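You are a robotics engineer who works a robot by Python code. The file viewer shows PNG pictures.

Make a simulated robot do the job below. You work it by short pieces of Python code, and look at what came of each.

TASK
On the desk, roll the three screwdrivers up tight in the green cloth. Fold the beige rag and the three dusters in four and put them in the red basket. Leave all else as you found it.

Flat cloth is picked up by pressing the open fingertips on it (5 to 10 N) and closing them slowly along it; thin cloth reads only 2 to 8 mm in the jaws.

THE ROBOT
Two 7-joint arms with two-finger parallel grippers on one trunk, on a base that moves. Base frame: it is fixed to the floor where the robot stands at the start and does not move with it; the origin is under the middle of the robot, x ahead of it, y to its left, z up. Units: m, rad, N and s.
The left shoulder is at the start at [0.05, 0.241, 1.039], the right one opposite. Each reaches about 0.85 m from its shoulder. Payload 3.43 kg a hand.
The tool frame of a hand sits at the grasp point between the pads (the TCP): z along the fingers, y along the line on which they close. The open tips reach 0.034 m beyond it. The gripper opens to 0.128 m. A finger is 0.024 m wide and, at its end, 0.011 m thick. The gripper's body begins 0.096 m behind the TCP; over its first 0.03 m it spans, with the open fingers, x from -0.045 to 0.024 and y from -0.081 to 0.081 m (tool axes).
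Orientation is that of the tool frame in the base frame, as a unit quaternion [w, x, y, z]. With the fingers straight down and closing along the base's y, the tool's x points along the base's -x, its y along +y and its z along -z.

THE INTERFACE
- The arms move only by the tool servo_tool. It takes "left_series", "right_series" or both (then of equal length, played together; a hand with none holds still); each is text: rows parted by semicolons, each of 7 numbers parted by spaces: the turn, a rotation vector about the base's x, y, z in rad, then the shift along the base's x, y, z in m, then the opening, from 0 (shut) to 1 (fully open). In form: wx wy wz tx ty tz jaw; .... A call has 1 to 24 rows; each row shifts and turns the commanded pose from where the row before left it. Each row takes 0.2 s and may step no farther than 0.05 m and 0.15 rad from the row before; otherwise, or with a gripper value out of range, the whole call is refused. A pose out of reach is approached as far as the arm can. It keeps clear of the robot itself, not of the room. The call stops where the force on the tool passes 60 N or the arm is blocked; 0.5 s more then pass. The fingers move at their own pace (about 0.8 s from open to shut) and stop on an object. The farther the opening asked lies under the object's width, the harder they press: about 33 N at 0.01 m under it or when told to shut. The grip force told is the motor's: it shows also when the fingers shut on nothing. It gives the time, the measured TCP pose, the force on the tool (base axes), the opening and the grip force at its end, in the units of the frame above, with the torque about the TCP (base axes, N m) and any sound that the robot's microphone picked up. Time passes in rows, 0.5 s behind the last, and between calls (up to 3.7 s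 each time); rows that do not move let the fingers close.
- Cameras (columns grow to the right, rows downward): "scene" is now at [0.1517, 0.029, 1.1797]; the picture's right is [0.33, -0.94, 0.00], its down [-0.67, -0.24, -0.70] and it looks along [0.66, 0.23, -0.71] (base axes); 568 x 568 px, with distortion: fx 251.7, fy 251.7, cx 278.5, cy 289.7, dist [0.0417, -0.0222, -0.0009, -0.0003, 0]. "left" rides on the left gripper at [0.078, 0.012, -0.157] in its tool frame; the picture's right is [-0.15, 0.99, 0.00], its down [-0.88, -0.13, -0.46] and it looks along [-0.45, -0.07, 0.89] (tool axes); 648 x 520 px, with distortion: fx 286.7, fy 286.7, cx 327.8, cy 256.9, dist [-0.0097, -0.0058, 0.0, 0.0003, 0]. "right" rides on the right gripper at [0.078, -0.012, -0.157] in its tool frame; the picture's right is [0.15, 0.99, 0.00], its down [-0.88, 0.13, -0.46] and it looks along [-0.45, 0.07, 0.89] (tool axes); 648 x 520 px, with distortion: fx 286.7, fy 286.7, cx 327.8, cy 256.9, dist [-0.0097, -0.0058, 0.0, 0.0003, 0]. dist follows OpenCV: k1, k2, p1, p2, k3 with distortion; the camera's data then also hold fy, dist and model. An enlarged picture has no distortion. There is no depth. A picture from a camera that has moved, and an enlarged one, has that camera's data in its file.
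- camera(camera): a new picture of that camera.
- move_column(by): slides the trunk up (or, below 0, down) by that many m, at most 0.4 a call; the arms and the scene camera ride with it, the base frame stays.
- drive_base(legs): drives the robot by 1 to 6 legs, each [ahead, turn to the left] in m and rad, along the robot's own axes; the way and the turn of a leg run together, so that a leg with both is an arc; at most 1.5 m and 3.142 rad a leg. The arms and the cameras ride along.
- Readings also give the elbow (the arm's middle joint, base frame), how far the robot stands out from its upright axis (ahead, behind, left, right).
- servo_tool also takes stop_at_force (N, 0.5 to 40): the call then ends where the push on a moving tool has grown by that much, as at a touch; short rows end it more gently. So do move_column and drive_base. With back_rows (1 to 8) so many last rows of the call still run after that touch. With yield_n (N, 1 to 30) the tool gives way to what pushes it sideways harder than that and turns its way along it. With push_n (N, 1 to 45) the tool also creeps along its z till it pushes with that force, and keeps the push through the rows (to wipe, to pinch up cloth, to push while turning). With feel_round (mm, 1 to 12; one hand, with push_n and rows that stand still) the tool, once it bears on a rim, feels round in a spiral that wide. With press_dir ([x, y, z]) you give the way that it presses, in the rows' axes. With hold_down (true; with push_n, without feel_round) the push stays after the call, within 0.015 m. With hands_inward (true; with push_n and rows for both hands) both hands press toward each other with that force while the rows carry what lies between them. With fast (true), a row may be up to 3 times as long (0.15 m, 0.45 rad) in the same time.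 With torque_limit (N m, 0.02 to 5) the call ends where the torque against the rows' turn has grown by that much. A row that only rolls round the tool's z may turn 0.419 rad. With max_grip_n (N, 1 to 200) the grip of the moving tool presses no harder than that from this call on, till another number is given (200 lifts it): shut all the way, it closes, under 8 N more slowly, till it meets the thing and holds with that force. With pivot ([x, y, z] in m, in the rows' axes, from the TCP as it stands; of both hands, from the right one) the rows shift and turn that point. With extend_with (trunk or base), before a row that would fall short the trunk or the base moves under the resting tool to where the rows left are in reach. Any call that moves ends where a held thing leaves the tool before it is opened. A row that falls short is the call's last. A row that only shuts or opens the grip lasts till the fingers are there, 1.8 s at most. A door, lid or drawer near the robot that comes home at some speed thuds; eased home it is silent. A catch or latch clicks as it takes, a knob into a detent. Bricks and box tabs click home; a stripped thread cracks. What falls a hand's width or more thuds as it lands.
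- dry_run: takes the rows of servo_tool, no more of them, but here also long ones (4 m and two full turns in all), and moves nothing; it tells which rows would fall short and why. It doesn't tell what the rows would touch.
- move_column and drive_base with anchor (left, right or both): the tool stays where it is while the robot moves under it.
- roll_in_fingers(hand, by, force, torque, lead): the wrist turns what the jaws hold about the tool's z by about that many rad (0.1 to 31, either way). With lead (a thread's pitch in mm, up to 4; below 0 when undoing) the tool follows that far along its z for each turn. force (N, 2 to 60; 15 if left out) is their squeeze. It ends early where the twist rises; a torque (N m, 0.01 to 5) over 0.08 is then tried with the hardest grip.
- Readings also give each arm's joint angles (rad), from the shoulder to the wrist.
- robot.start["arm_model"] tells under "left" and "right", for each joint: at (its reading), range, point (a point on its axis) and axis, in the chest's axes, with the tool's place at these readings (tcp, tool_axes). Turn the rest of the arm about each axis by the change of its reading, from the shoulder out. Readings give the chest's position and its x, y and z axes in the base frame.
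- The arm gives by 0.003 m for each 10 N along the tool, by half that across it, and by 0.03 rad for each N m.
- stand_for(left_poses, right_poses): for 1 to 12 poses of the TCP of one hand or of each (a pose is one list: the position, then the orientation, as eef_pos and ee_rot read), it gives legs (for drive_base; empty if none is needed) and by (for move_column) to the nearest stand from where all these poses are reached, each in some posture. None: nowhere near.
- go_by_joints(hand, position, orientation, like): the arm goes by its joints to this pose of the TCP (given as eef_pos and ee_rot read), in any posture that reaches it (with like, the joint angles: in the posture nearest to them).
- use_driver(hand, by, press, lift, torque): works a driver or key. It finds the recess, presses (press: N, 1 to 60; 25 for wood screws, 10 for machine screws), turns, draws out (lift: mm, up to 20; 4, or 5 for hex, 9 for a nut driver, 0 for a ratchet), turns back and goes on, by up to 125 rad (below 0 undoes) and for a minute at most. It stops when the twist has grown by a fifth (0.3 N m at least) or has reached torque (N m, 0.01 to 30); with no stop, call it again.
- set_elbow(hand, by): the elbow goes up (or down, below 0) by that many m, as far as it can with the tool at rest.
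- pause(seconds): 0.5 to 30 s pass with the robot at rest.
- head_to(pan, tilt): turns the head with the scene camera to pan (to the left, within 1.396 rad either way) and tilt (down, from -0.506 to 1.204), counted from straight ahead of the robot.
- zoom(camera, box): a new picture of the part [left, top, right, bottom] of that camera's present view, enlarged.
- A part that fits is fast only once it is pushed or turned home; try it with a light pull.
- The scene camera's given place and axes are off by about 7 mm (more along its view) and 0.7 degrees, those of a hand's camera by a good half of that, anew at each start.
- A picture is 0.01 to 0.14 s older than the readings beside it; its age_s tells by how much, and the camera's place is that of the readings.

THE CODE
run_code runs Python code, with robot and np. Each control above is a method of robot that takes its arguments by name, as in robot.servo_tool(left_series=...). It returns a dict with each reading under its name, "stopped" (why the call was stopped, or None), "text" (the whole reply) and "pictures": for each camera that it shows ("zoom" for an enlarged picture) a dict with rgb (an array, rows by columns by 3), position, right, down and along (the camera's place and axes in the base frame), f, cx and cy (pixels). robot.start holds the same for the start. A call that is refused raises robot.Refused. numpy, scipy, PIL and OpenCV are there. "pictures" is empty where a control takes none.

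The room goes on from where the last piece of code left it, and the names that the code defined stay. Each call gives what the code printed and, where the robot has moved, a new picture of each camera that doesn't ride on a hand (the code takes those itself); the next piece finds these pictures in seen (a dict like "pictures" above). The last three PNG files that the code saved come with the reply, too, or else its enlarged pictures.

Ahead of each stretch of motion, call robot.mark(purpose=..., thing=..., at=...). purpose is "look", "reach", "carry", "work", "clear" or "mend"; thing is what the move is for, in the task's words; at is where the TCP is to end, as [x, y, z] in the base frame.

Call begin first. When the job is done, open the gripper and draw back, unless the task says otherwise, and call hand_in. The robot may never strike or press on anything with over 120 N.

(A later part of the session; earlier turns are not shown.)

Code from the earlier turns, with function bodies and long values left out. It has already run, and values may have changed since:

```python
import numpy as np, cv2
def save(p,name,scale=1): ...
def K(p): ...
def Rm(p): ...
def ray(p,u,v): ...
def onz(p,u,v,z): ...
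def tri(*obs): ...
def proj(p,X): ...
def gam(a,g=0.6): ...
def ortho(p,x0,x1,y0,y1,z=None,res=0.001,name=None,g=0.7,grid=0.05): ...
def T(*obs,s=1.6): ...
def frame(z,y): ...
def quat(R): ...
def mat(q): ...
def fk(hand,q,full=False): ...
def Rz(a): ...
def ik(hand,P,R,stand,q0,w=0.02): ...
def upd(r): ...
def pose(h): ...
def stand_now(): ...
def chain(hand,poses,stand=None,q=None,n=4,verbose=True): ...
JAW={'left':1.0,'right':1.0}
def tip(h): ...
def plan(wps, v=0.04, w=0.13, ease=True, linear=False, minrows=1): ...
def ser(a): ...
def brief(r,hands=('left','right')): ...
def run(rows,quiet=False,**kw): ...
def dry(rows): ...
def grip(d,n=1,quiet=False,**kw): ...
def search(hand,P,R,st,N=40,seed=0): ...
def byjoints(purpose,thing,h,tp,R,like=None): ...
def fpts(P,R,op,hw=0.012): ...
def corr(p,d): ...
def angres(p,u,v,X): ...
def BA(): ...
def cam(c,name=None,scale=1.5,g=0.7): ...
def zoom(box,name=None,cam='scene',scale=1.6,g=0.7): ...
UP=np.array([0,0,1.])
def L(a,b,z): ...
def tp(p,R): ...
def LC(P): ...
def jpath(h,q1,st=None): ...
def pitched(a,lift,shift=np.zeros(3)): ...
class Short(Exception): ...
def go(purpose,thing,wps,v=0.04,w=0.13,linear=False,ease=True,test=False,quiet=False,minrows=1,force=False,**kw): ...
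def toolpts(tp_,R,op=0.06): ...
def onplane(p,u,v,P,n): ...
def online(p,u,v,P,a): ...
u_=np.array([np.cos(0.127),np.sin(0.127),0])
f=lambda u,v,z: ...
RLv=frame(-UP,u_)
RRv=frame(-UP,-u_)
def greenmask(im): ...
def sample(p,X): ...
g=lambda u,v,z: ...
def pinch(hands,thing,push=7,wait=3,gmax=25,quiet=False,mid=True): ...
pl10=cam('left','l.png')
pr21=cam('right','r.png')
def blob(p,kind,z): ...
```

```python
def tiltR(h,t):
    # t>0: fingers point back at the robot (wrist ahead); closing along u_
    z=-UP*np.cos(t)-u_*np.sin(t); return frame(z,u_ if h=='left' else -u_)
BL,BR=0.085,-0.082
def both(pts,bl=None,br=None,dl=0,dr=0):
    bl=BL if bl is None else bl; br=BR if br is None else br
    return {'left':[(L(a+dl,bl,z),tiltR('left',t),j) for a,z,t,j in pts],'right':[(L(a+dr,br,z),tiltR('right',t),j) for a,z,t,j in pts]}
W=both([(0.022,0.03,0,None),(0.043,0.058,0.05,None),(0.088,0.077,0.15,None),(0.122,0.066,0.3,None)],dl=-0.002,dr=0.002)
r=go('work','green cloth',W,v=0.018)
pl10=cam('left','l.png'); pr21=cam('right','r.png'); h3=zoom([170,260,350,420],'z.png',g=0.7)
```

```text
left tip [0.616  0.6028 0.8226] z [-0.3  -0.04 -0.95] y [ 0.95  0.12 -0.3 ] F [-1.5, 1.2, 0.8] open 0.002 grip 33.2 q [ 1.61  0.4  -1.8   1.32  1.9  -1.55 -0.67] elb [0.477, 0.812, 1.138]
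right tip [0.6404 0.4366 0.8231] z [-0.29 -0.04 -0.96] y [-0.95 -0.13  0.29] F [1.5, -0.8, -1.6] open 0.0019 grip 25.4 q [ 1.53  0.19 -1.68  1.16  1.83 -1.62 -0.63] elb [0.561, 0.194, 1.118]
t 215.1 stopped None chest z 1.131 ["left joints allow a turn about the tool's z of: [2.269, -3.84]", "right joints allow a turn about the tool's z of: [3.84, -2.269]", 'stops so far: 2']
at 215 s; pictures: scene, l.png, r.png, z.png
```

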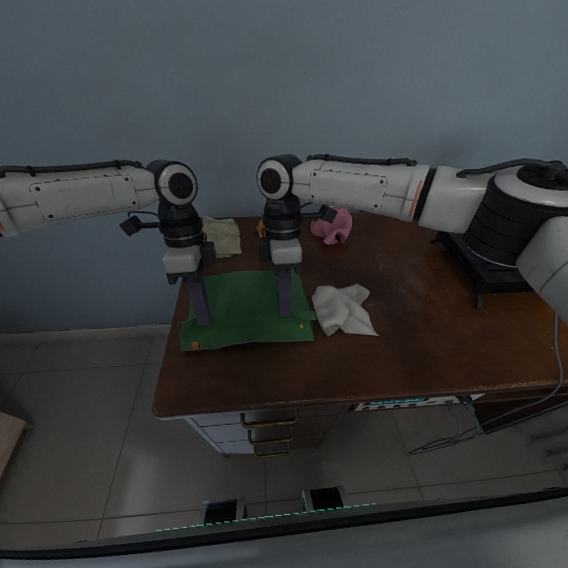

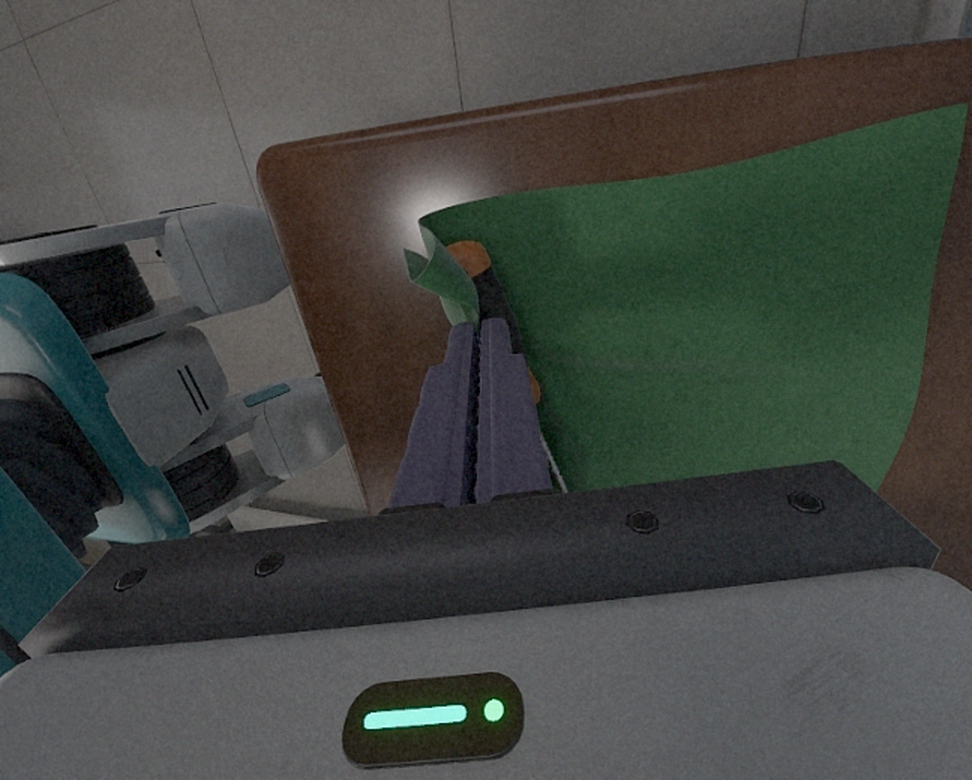

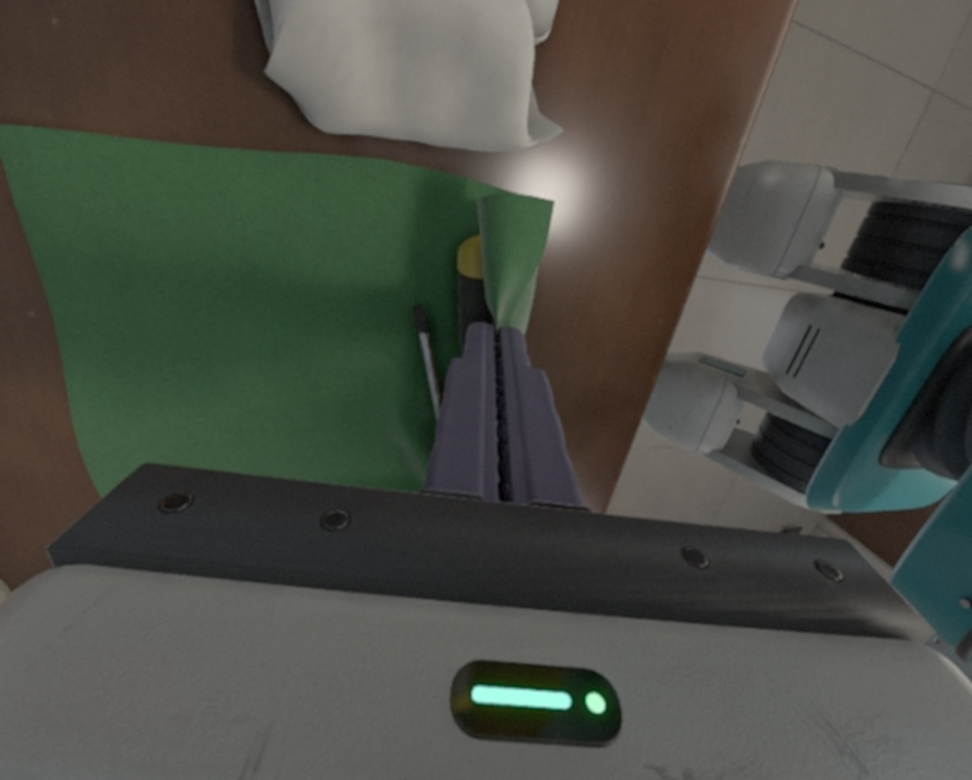

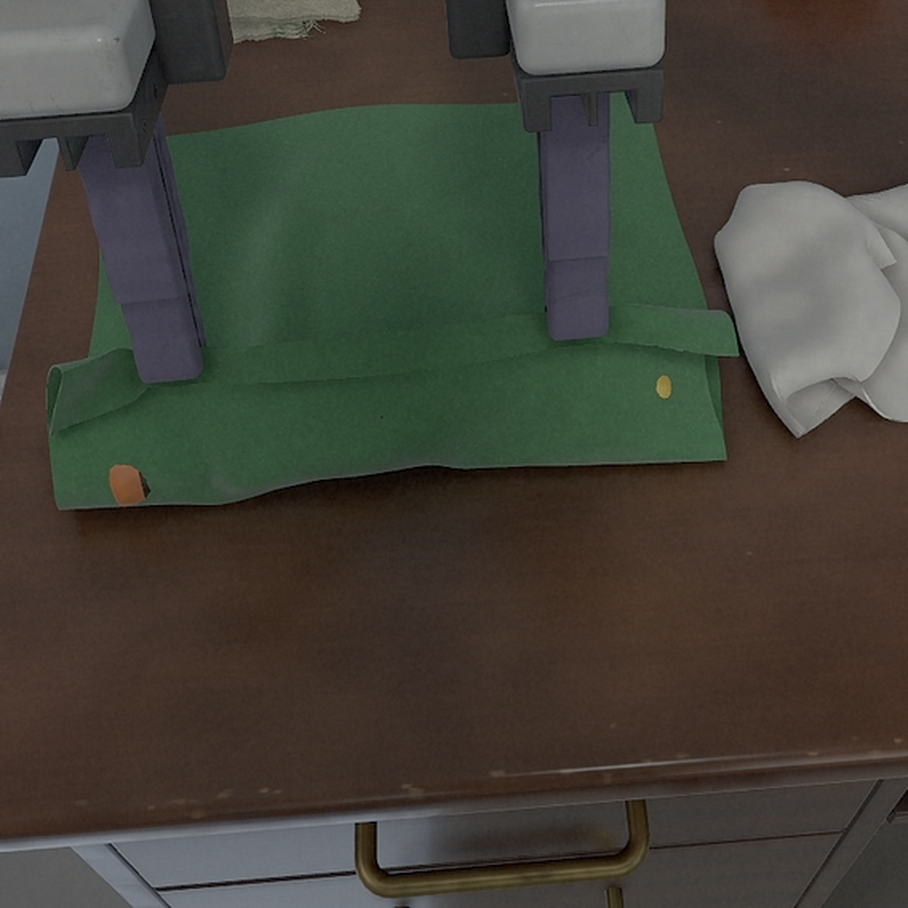

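```python
print(LC(tip('left')),LC(tip('right')))
print('o butt',LC(onz(pl10,465/1.5,258/1.5,0.78)),'o collar front',LC(onz(pl10,539/1.5,390/1.5,0.777)),'o shaft',LC(onz(pl10,565/1.5,490/1.5,0.77)),'o tip',LC(onz(pr21,419/1.5,307/1.5,0.765)),LC(onz(pr21,437/1.5,410/1.5,0.77)))
print('y butt front',LC(onz(pr21,457/1.5,262/1.5,0.78)),LC(onz(pr21,459/1.5,340/1.5,0.78)))
print('patch',LC(onz(h3,127/1.6,485/1.6,0.785)),LC(onz(h3,664/1.6,387/1.6,0.793)))
print('fold ends',LC(onz(pl10,420/1.5,218/1.5,0.775)),LC(onz(h3,58/1.6,508/1.6,0.775)),LC(onz(h3,725/1.6,460/1.6,0.775)),LC(onz(h3,430/1.6,465/1.6,0.78)))
zoom([250,110,420,340],'l.png',cam='left',g=0.55); zoom([240,110,410,340],'r.png',cam='right',g=0.55)
```

```text
[0.1198 0.0853 0.0626] [ 0.123  -0.0826  0.0631]
o butt [0.1021 0.1171 0.02  ] o collar front [0.1337 0.036  0.017 ] o shaft [ 0.1429 -0.0473  0.01  ] o tip [ 0.1483 -0.0832  0.005 ] [ 0.1325 -0.0181  0.01  ]
y butt front [ 0.1331 -0.1131  0.02  ] [ 0.1268 -0.0699  0.02  ]
patch [0.0854 0.1112 0.025 ] [ 0.1049 -0.1193  0.033 ]
fold ends [0.0783 0.139  0.015 ] [0.0831 0.142  0.015 ] [ 0.0766 -0.1428  0.015 ] [ 0.0845 -0.0153  0.02  ]
at 215 s; pictures: l.png, r.png
```

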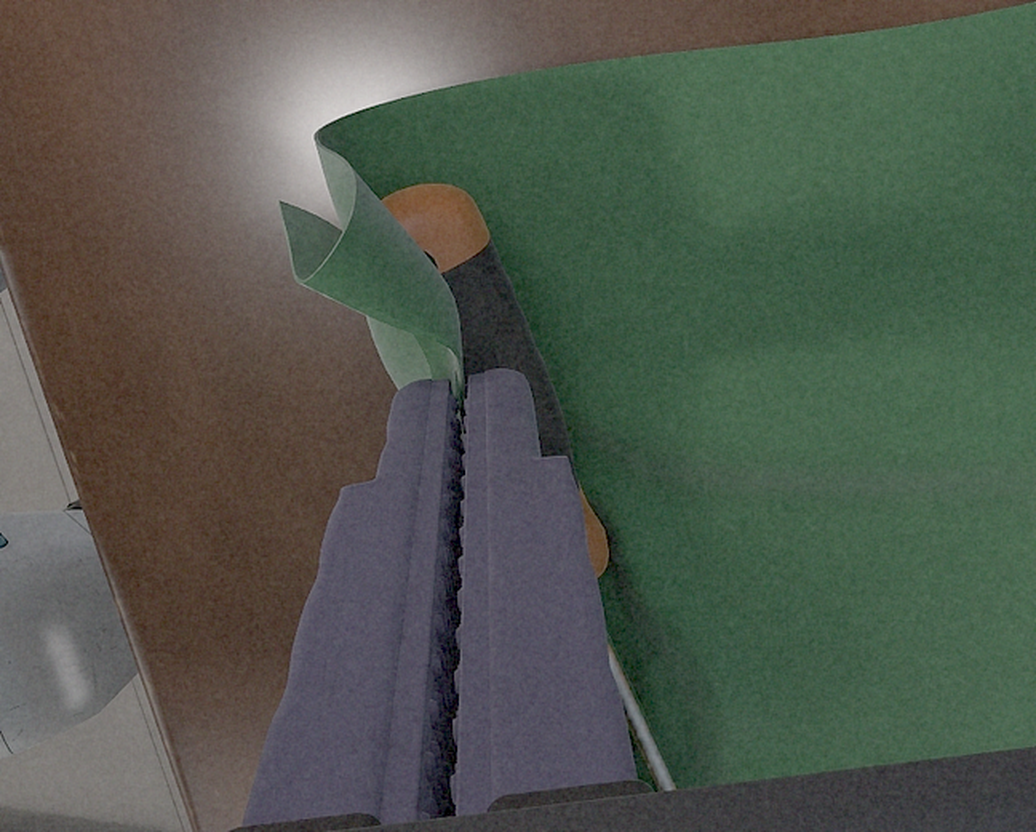

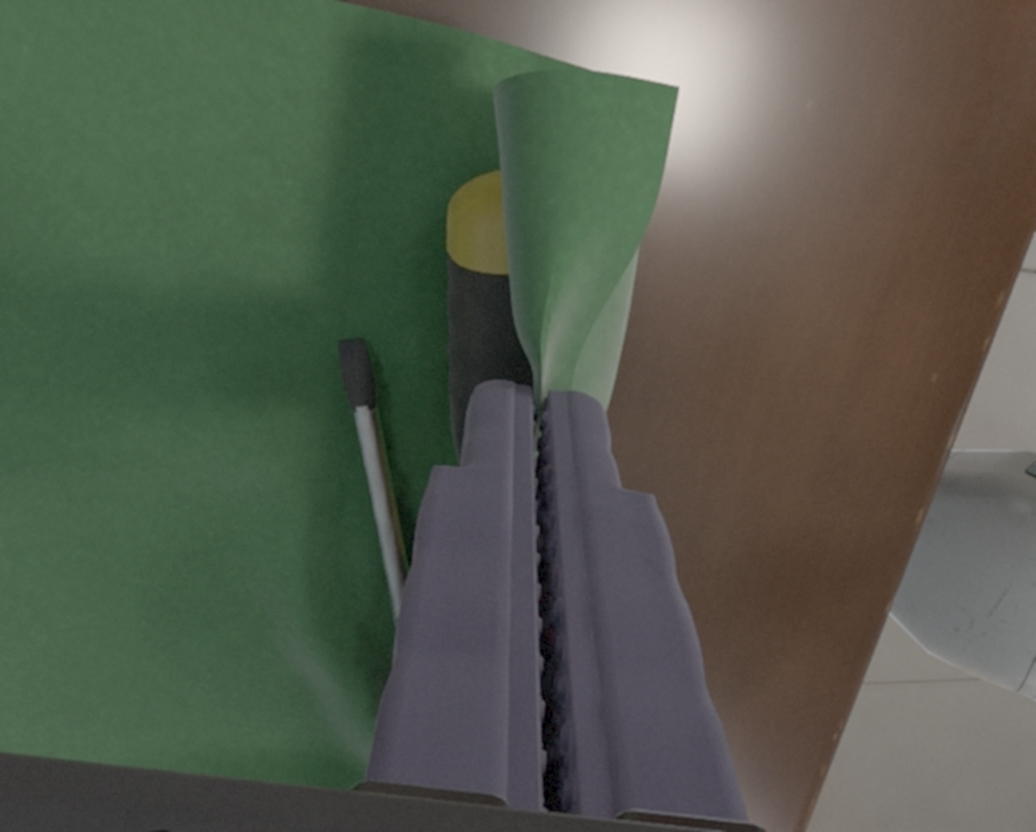

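```python
W=both([(0.143,0.045,0.35,None),(0.156,0.026,0.35,None)],dl=-0.003,dr=0.004)
r=go('work','green cloth',W,v=0.008)
pl10=cam('left','l.png'); pr21=cam('right','r.png'); h3=zoom([170,260,350,420],'z.png',g=0.7)
```

```text
left tip [0.6496 0.6069 0.7864] z [-0.34 -0.04 -0.94] y [ 0.93  0.12 -0.34] F [-0.6, 1.6, 1.2] open 0.002 grip 33.7 q [ 1.51  0.26 -1.8   1.    1.89 -1.59 -0.84] elb [0.492, 0.772, 1.109]
right tip [0.6772 0.442  0.7862] z [-0.34 -0.04 -0.94] y [-0.93 -0.12  0.35] F [0.5, -0.4, 0.3] open 0.0019 grip 25.0 q [ 1.45  0.   -1.69  0.71  1.81 -1.67 -0.88] elb [0.555, 0.251, 1.09]
t 217.4 stopped None chest z 1.131 ["left joints allow a turn about the tool's z of: [2.094, -4.014]", "right joints allow a turn about the tool's z of: [3.84, -2.094]", 'stops so far: 2']
at 217 s; pictures: scene, l.png, r.png, z.png
```

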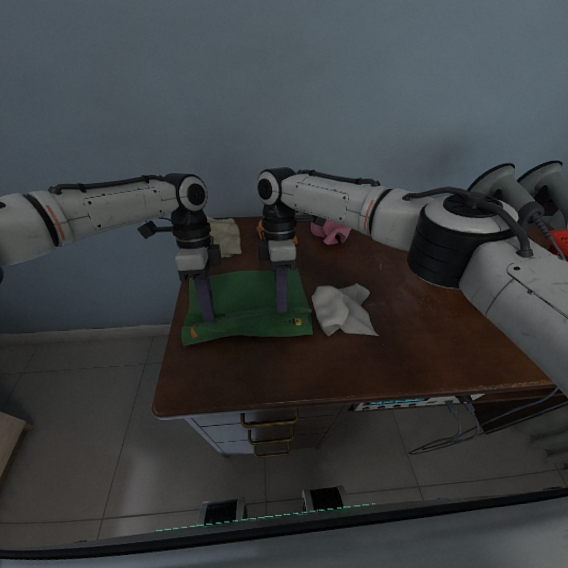

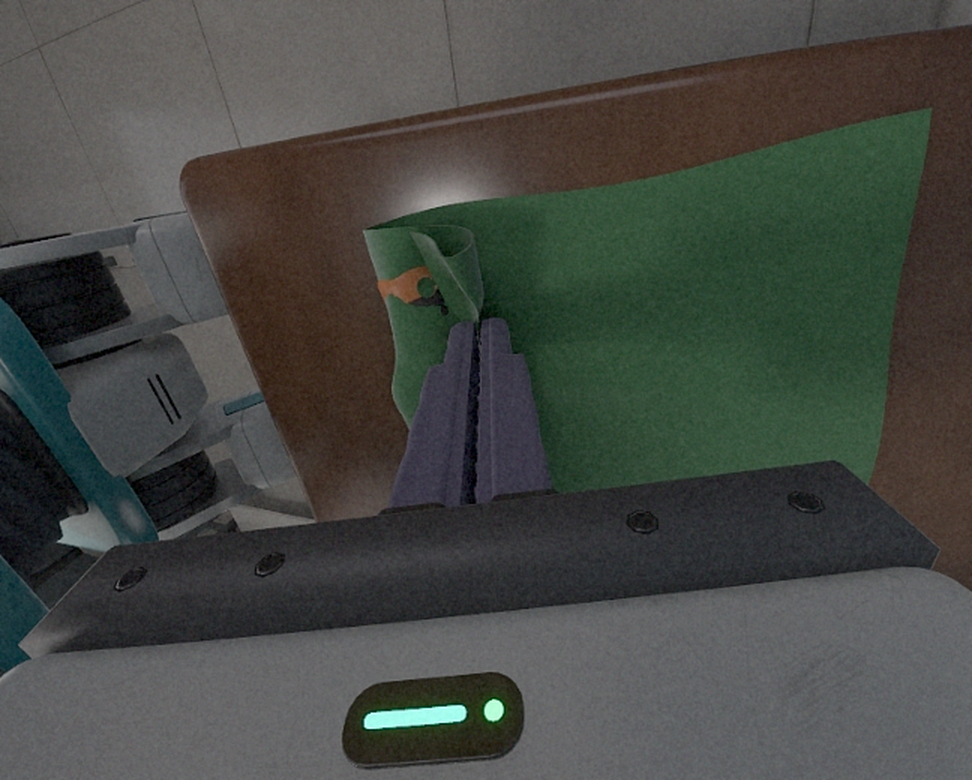

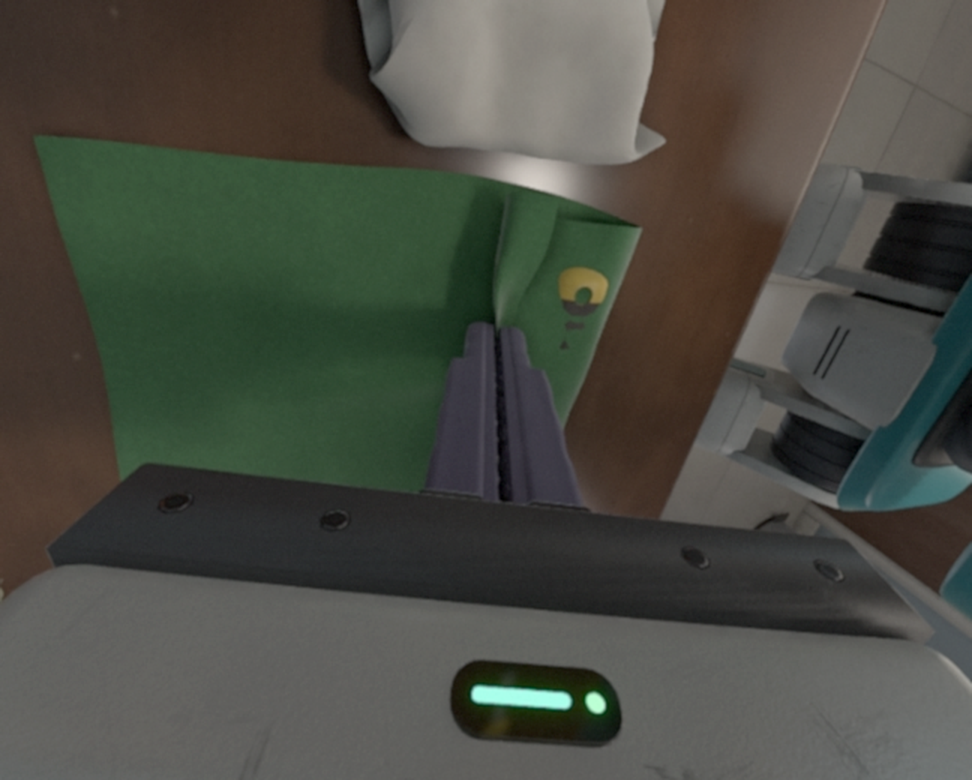

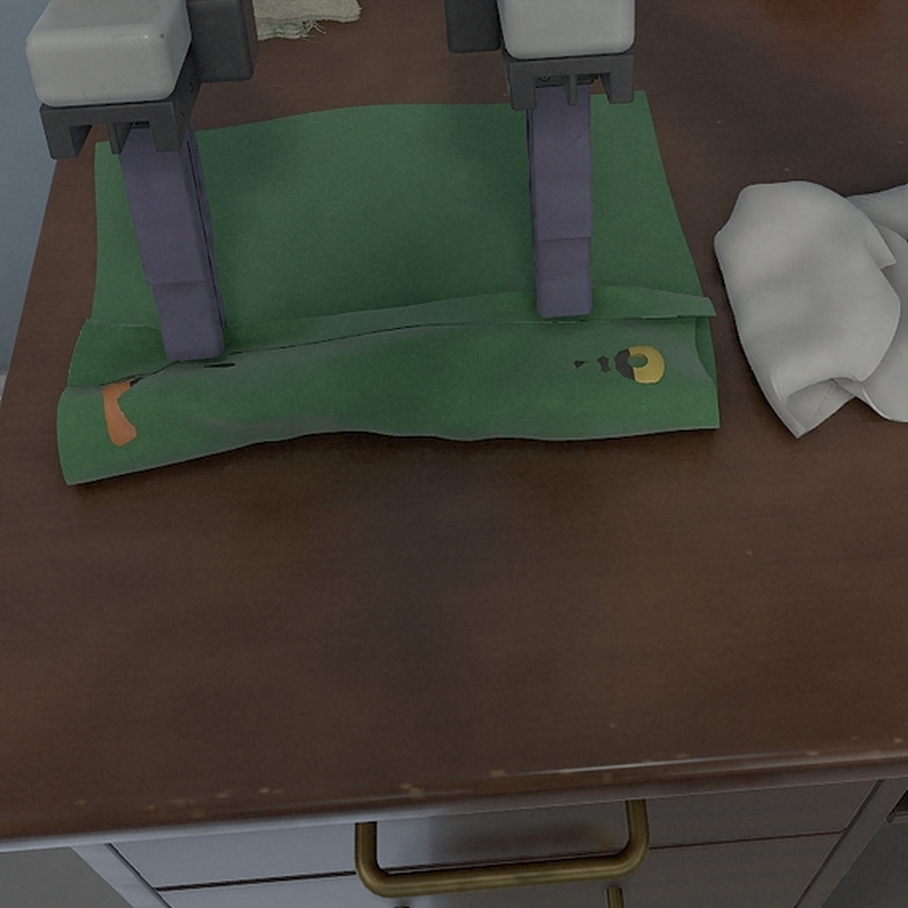

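```python
tr=tip('right')
robot.mark(purpose='work',thing='green cloth',at=[float(x) for x in L(0.15,BR,0.11)])
r=grip({'right':0.012},quiet=True)
r=go('work','green cloth',{'right':[(tr+0.008*u_+[0,0,0.012],tiltR('right',0.3),0.024),(L(0.15,-0.075,0.075),tiltR('right',0.0),0.06)]},v=[0.008,0.02])
pl10=cam('left','l.png'); pr21=cam('right','r.png'); h3=zoom([170,260,350,420],'z.png',g=0.7)
```

```text
right tip [0.6664 0.4481 0.8348] z [ 0. -0. -1.] y [-0.99 -0.12  0.  ] F [2.3, -1.6, -1.6] open 0.0604 grip 0.0 q [ 1.63  0.27 -1.73  1.44  1.65 -1.44 -0.42] elb [0.56, 0.17, 1.144]
t 219.9 stopped None chest z 1.1294 ["right joints allow a turn about the tool's z of: [3.491, -2.443]", 'stops so far: 2']
at 220 s; pictures: scene, l.png, r.png, z.png
```

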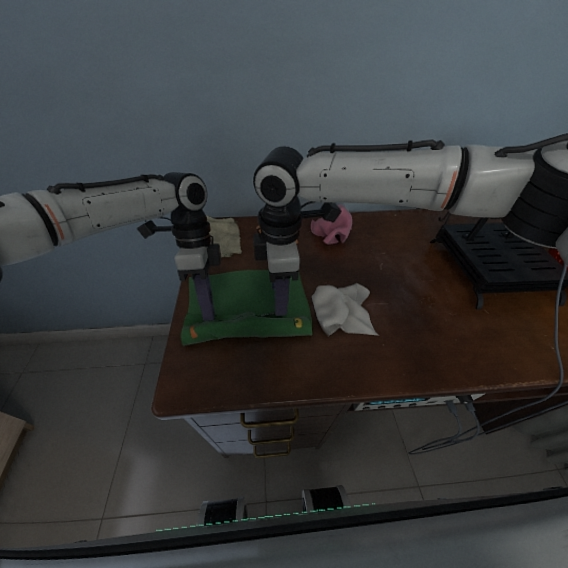

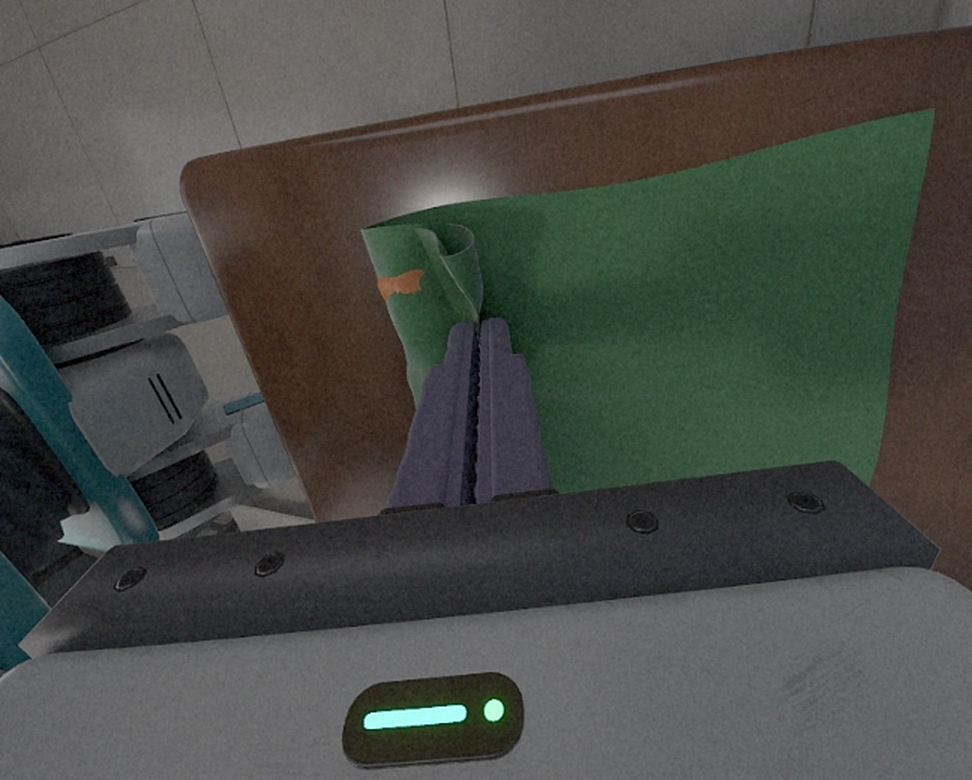

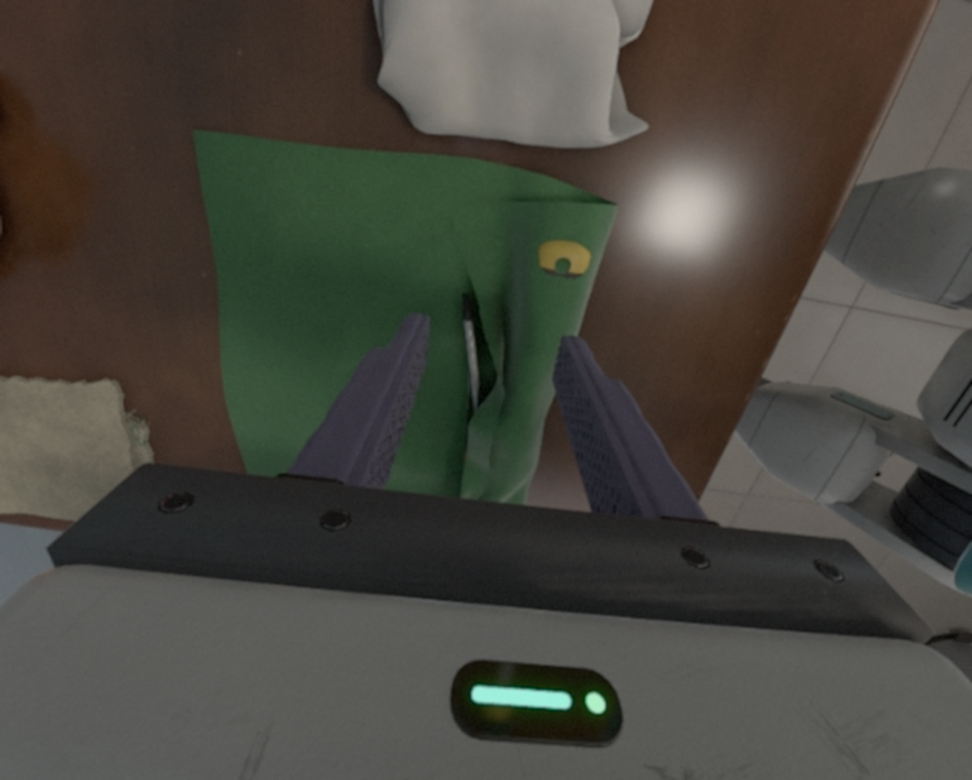

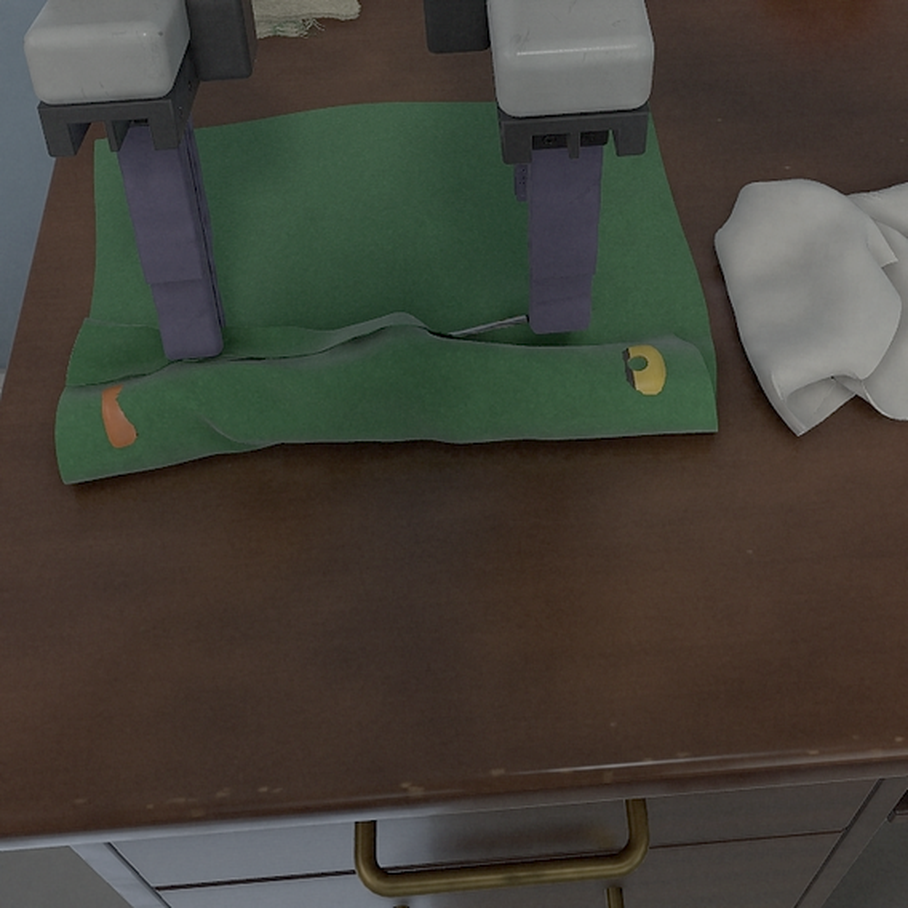

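```python
k1=zoom([260,120,420,340],'r.png',cam='right',g=0.55); k2=zoom([225,300,315,350],'z.png',g=0.55)
f=lambda u,v,z: LC(onz(pr21,u/1.5,v/1.5,z))
print('tip',f(467,295,0.765),'shaft',f(475,400,0.771),'yellow',f(563,258,0.793),'rear',f(575,335,0.778),f(545,420,0.78),'flap edge',f(494,375,0.772),f(470,260,0.763),'right end',f(615,205,0.77))
print('left',LC(onz(pl10,400/1.5,285/1.5,0.79)),LC(onz(pl10,395/1.5,335/1.5,0.778)))
```

```text
tip [ 0.1658 -0.0803  0.005 ] shaft [ 0.1521 -0.0119  0.011 ] yellow [ 0.1176 -0.1143  0.033 ] rear [ 0.0979 -0.0686  0.018 ] [ 0.1046 -0.0083  0.02  ] flap edge [ 0.1422 -0.0324  0.012 ] [ 0.1666 -0.1009  0.003 ] right end [ 0.091  -0.1429  0.01  ]
left [0.1203 0.1169 0.03  ] [0.1021 0.0879 0.018 ]
at 220 s; pictures: r.png, z.png
```

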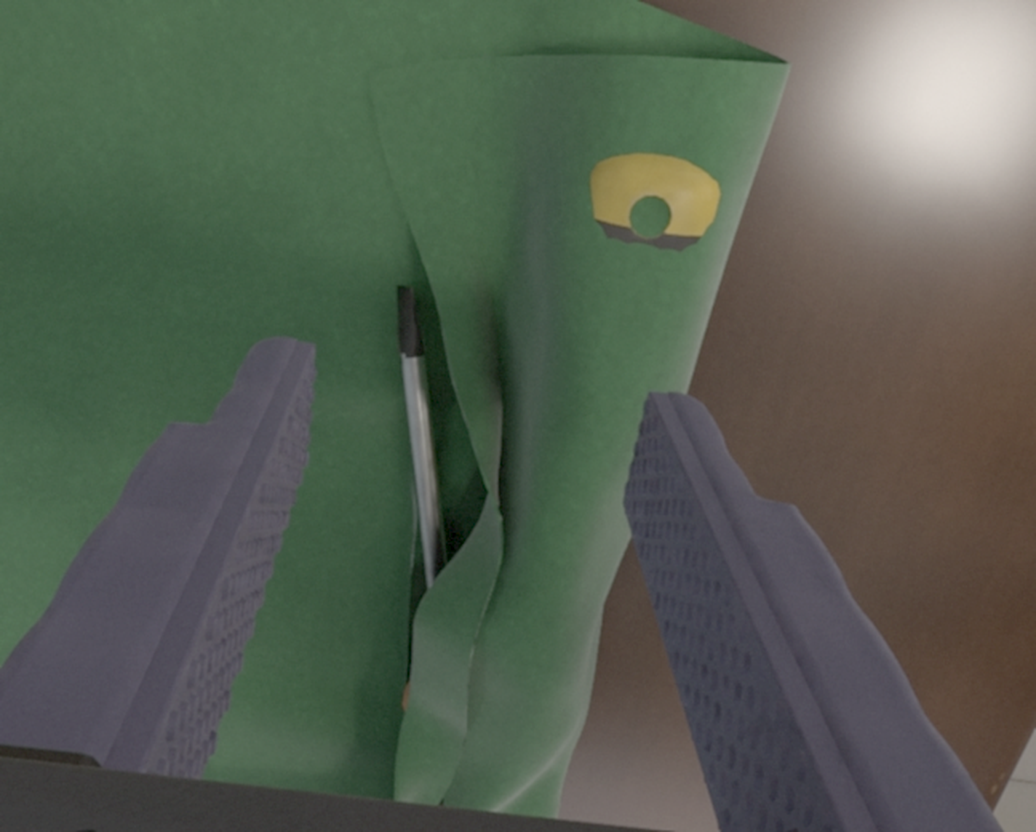

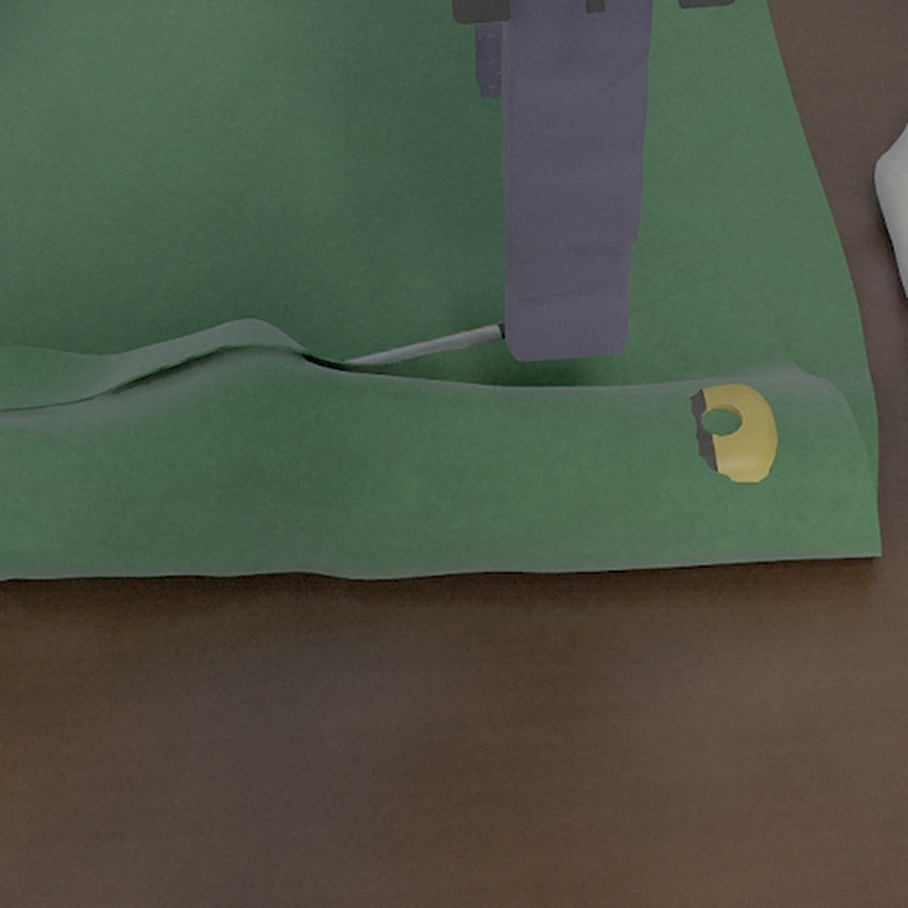

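```python
tl=tip('left')
robot.mark(purpose='work',thing='green cloth',at=[float(x) for x in L(0.135,0.075,0.1)])
r=grip({'left':0.012},quiet=True)
r=go('work','green cloth',{'left':[(tl+0.01*u_+[0,0,0.012],tiltR('left',0.3),0.026),(L(0.138,0.075,0.062),tiltR('left',0.0),0.085)],'right':[(None,None,0.07),(L(0.136,-0.066,0.062),tiltR('right',0),0.09)]},v=[0.008,0.015])
pl10=cam('left','l.png'); pr21=cam('right','r.png'); h3=zoom([170,260,350,420],'z.png',g=0.7)
```

```text
left tip [0.6359 0.5952 0.8214] z [-0.   -0.01 -1.  ] y [ 0.99  0.13 -0.  ] F [0.7, 0.9, 0.9] open 0.085 grip 0.0 q [ 1.68  0.48 -1.85  1.62  1.67 -1.34 -0.44] elb [0.464, 0.834, 1.157]
right tip [0.6509 0.4547 0.8218] z [-0. -0. -1.] y [-0.99 -0.13  0.  ] F [2.0, -0.3, -0.3] open 0.0903 grip 0.0 q [ 1.61  0.26 -1.74  1.48  1.62 -1.41 -0.37] elb [0.561, 0.172, 1.139]
t 222.2 stopped None chest z 1.1308 ["left joints allow a turn about the tool's z of: [2.443, -3.491]", "right joints allow a turn about the tool's z of: [3.316, -2.618]", 'stops so far: 2']
at 222 s; pictures: scene, l.png, r.png, z.png
```

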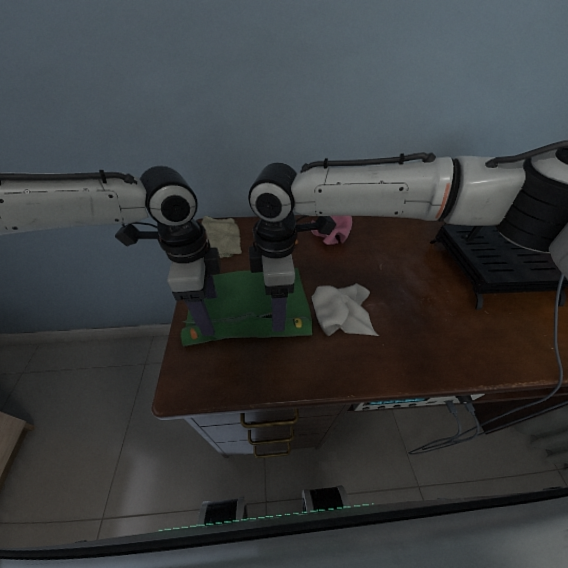

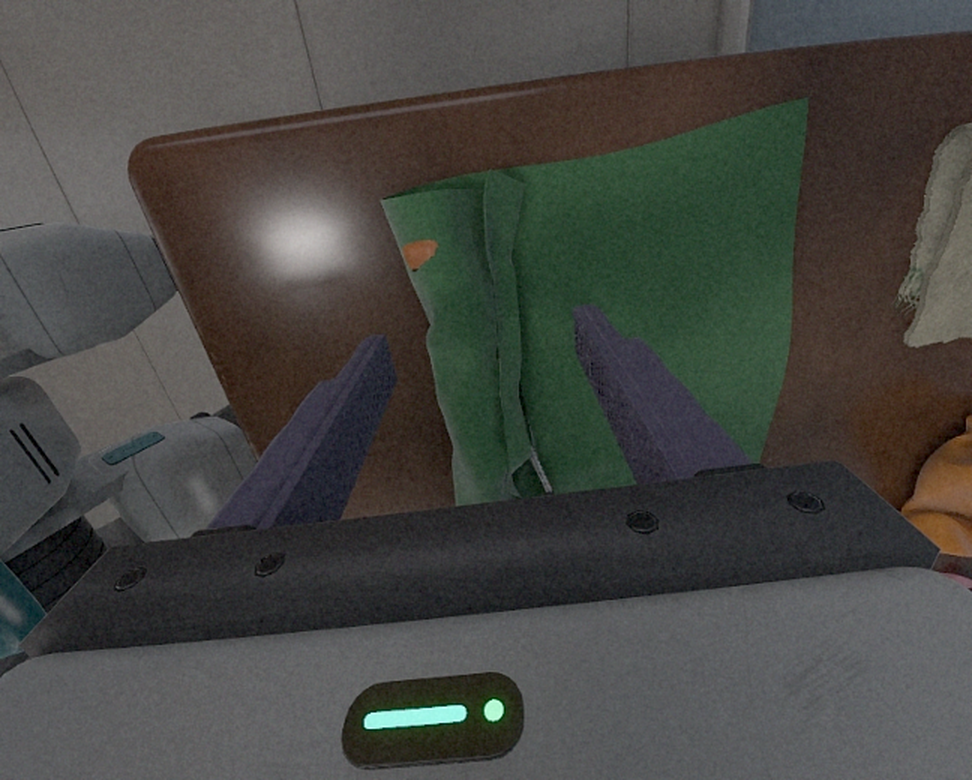

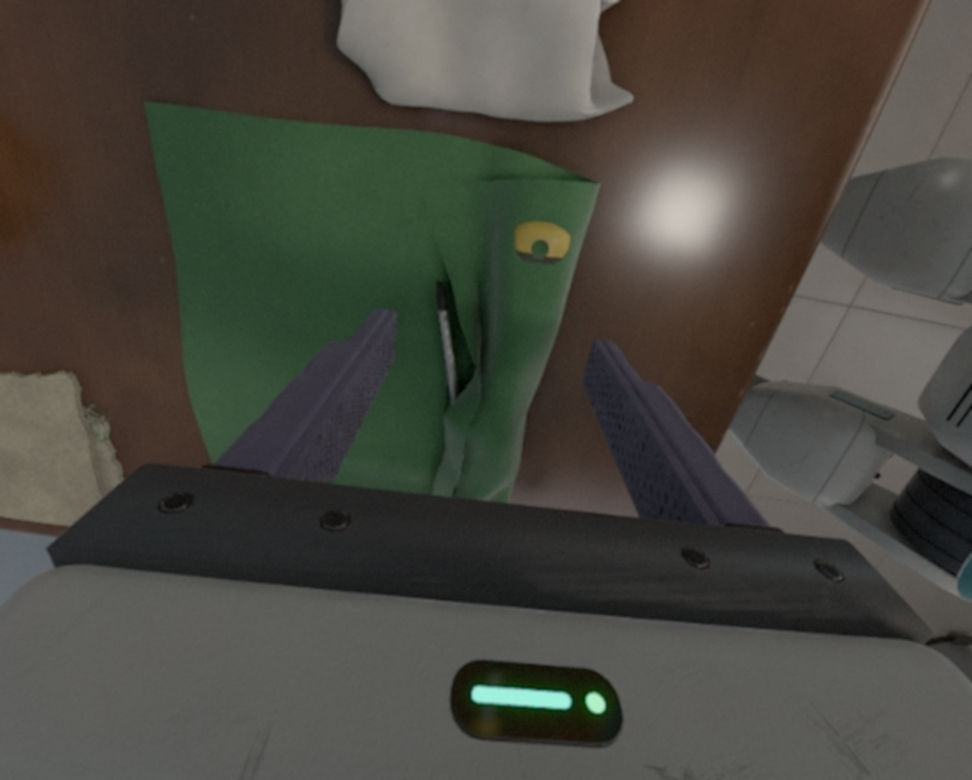

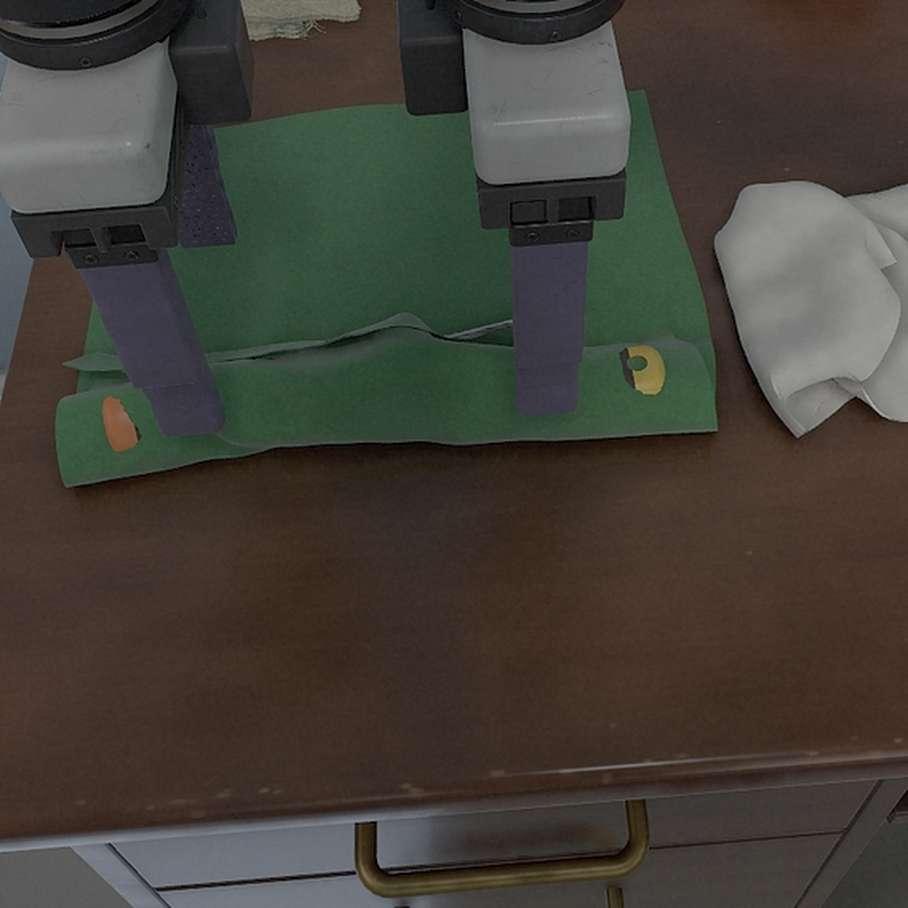

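```python
off=0.048
W={'left':[(L(a-off,0.08,z),tiltR('left',0),0.085) for a,z in [(0.122,0.048),(0.128,0.0365),(0.146,0.031),(0.158,0.017),(0.175,0.007)]],
   'right':[(L(0.134,-0.066,z),tiltR('right',0),0.09) for z in (0.05,0.04,0.03,0.017,0.0048)]}
r=go('work','green cloth',W,v=[0.02,0.008,0.008,0.008,0.008])
pl10=cam('left','l.png'); pr21=cam('right','r.png'); h3=zoom([170,260,350,420],'z.png',g=0.7)
```

```text
left tip [0.6235 0.5979 0.768 ] z [-0.01  0.   -1.  ] y [ 0.99  0.13 -0.01] F [-0.7, 0.3, 0.2] open 0.085 grip 0.1 q [ 1.6   0.48 -1.9   1.64  1.58 -1.26 -0.4 ] elb [0.465, 0.834, 1.131]
right tip [0.6497 0.4543 0.7652] z [-0. -0. -1.] y [-0.99 -0.13  0.  ] F [1.4, -1.3, 0.6] open 0.0903 grip 0.1 q [ 1.51  0.24 -1.79  1.45  1.54 -1.34 -0.37] elb [0.56, 0.177, 1.106]
t 225.3 stopped None chest z 1.13 ["left joints allow a turn about the tool's z of: [2.618, -3.316]", "right joints allow a turn about the tool's z of: [3.316, -2.618]", 'stops so far: 2']
at 225 s; pictures: scene, l.png, r.png, z.png
```

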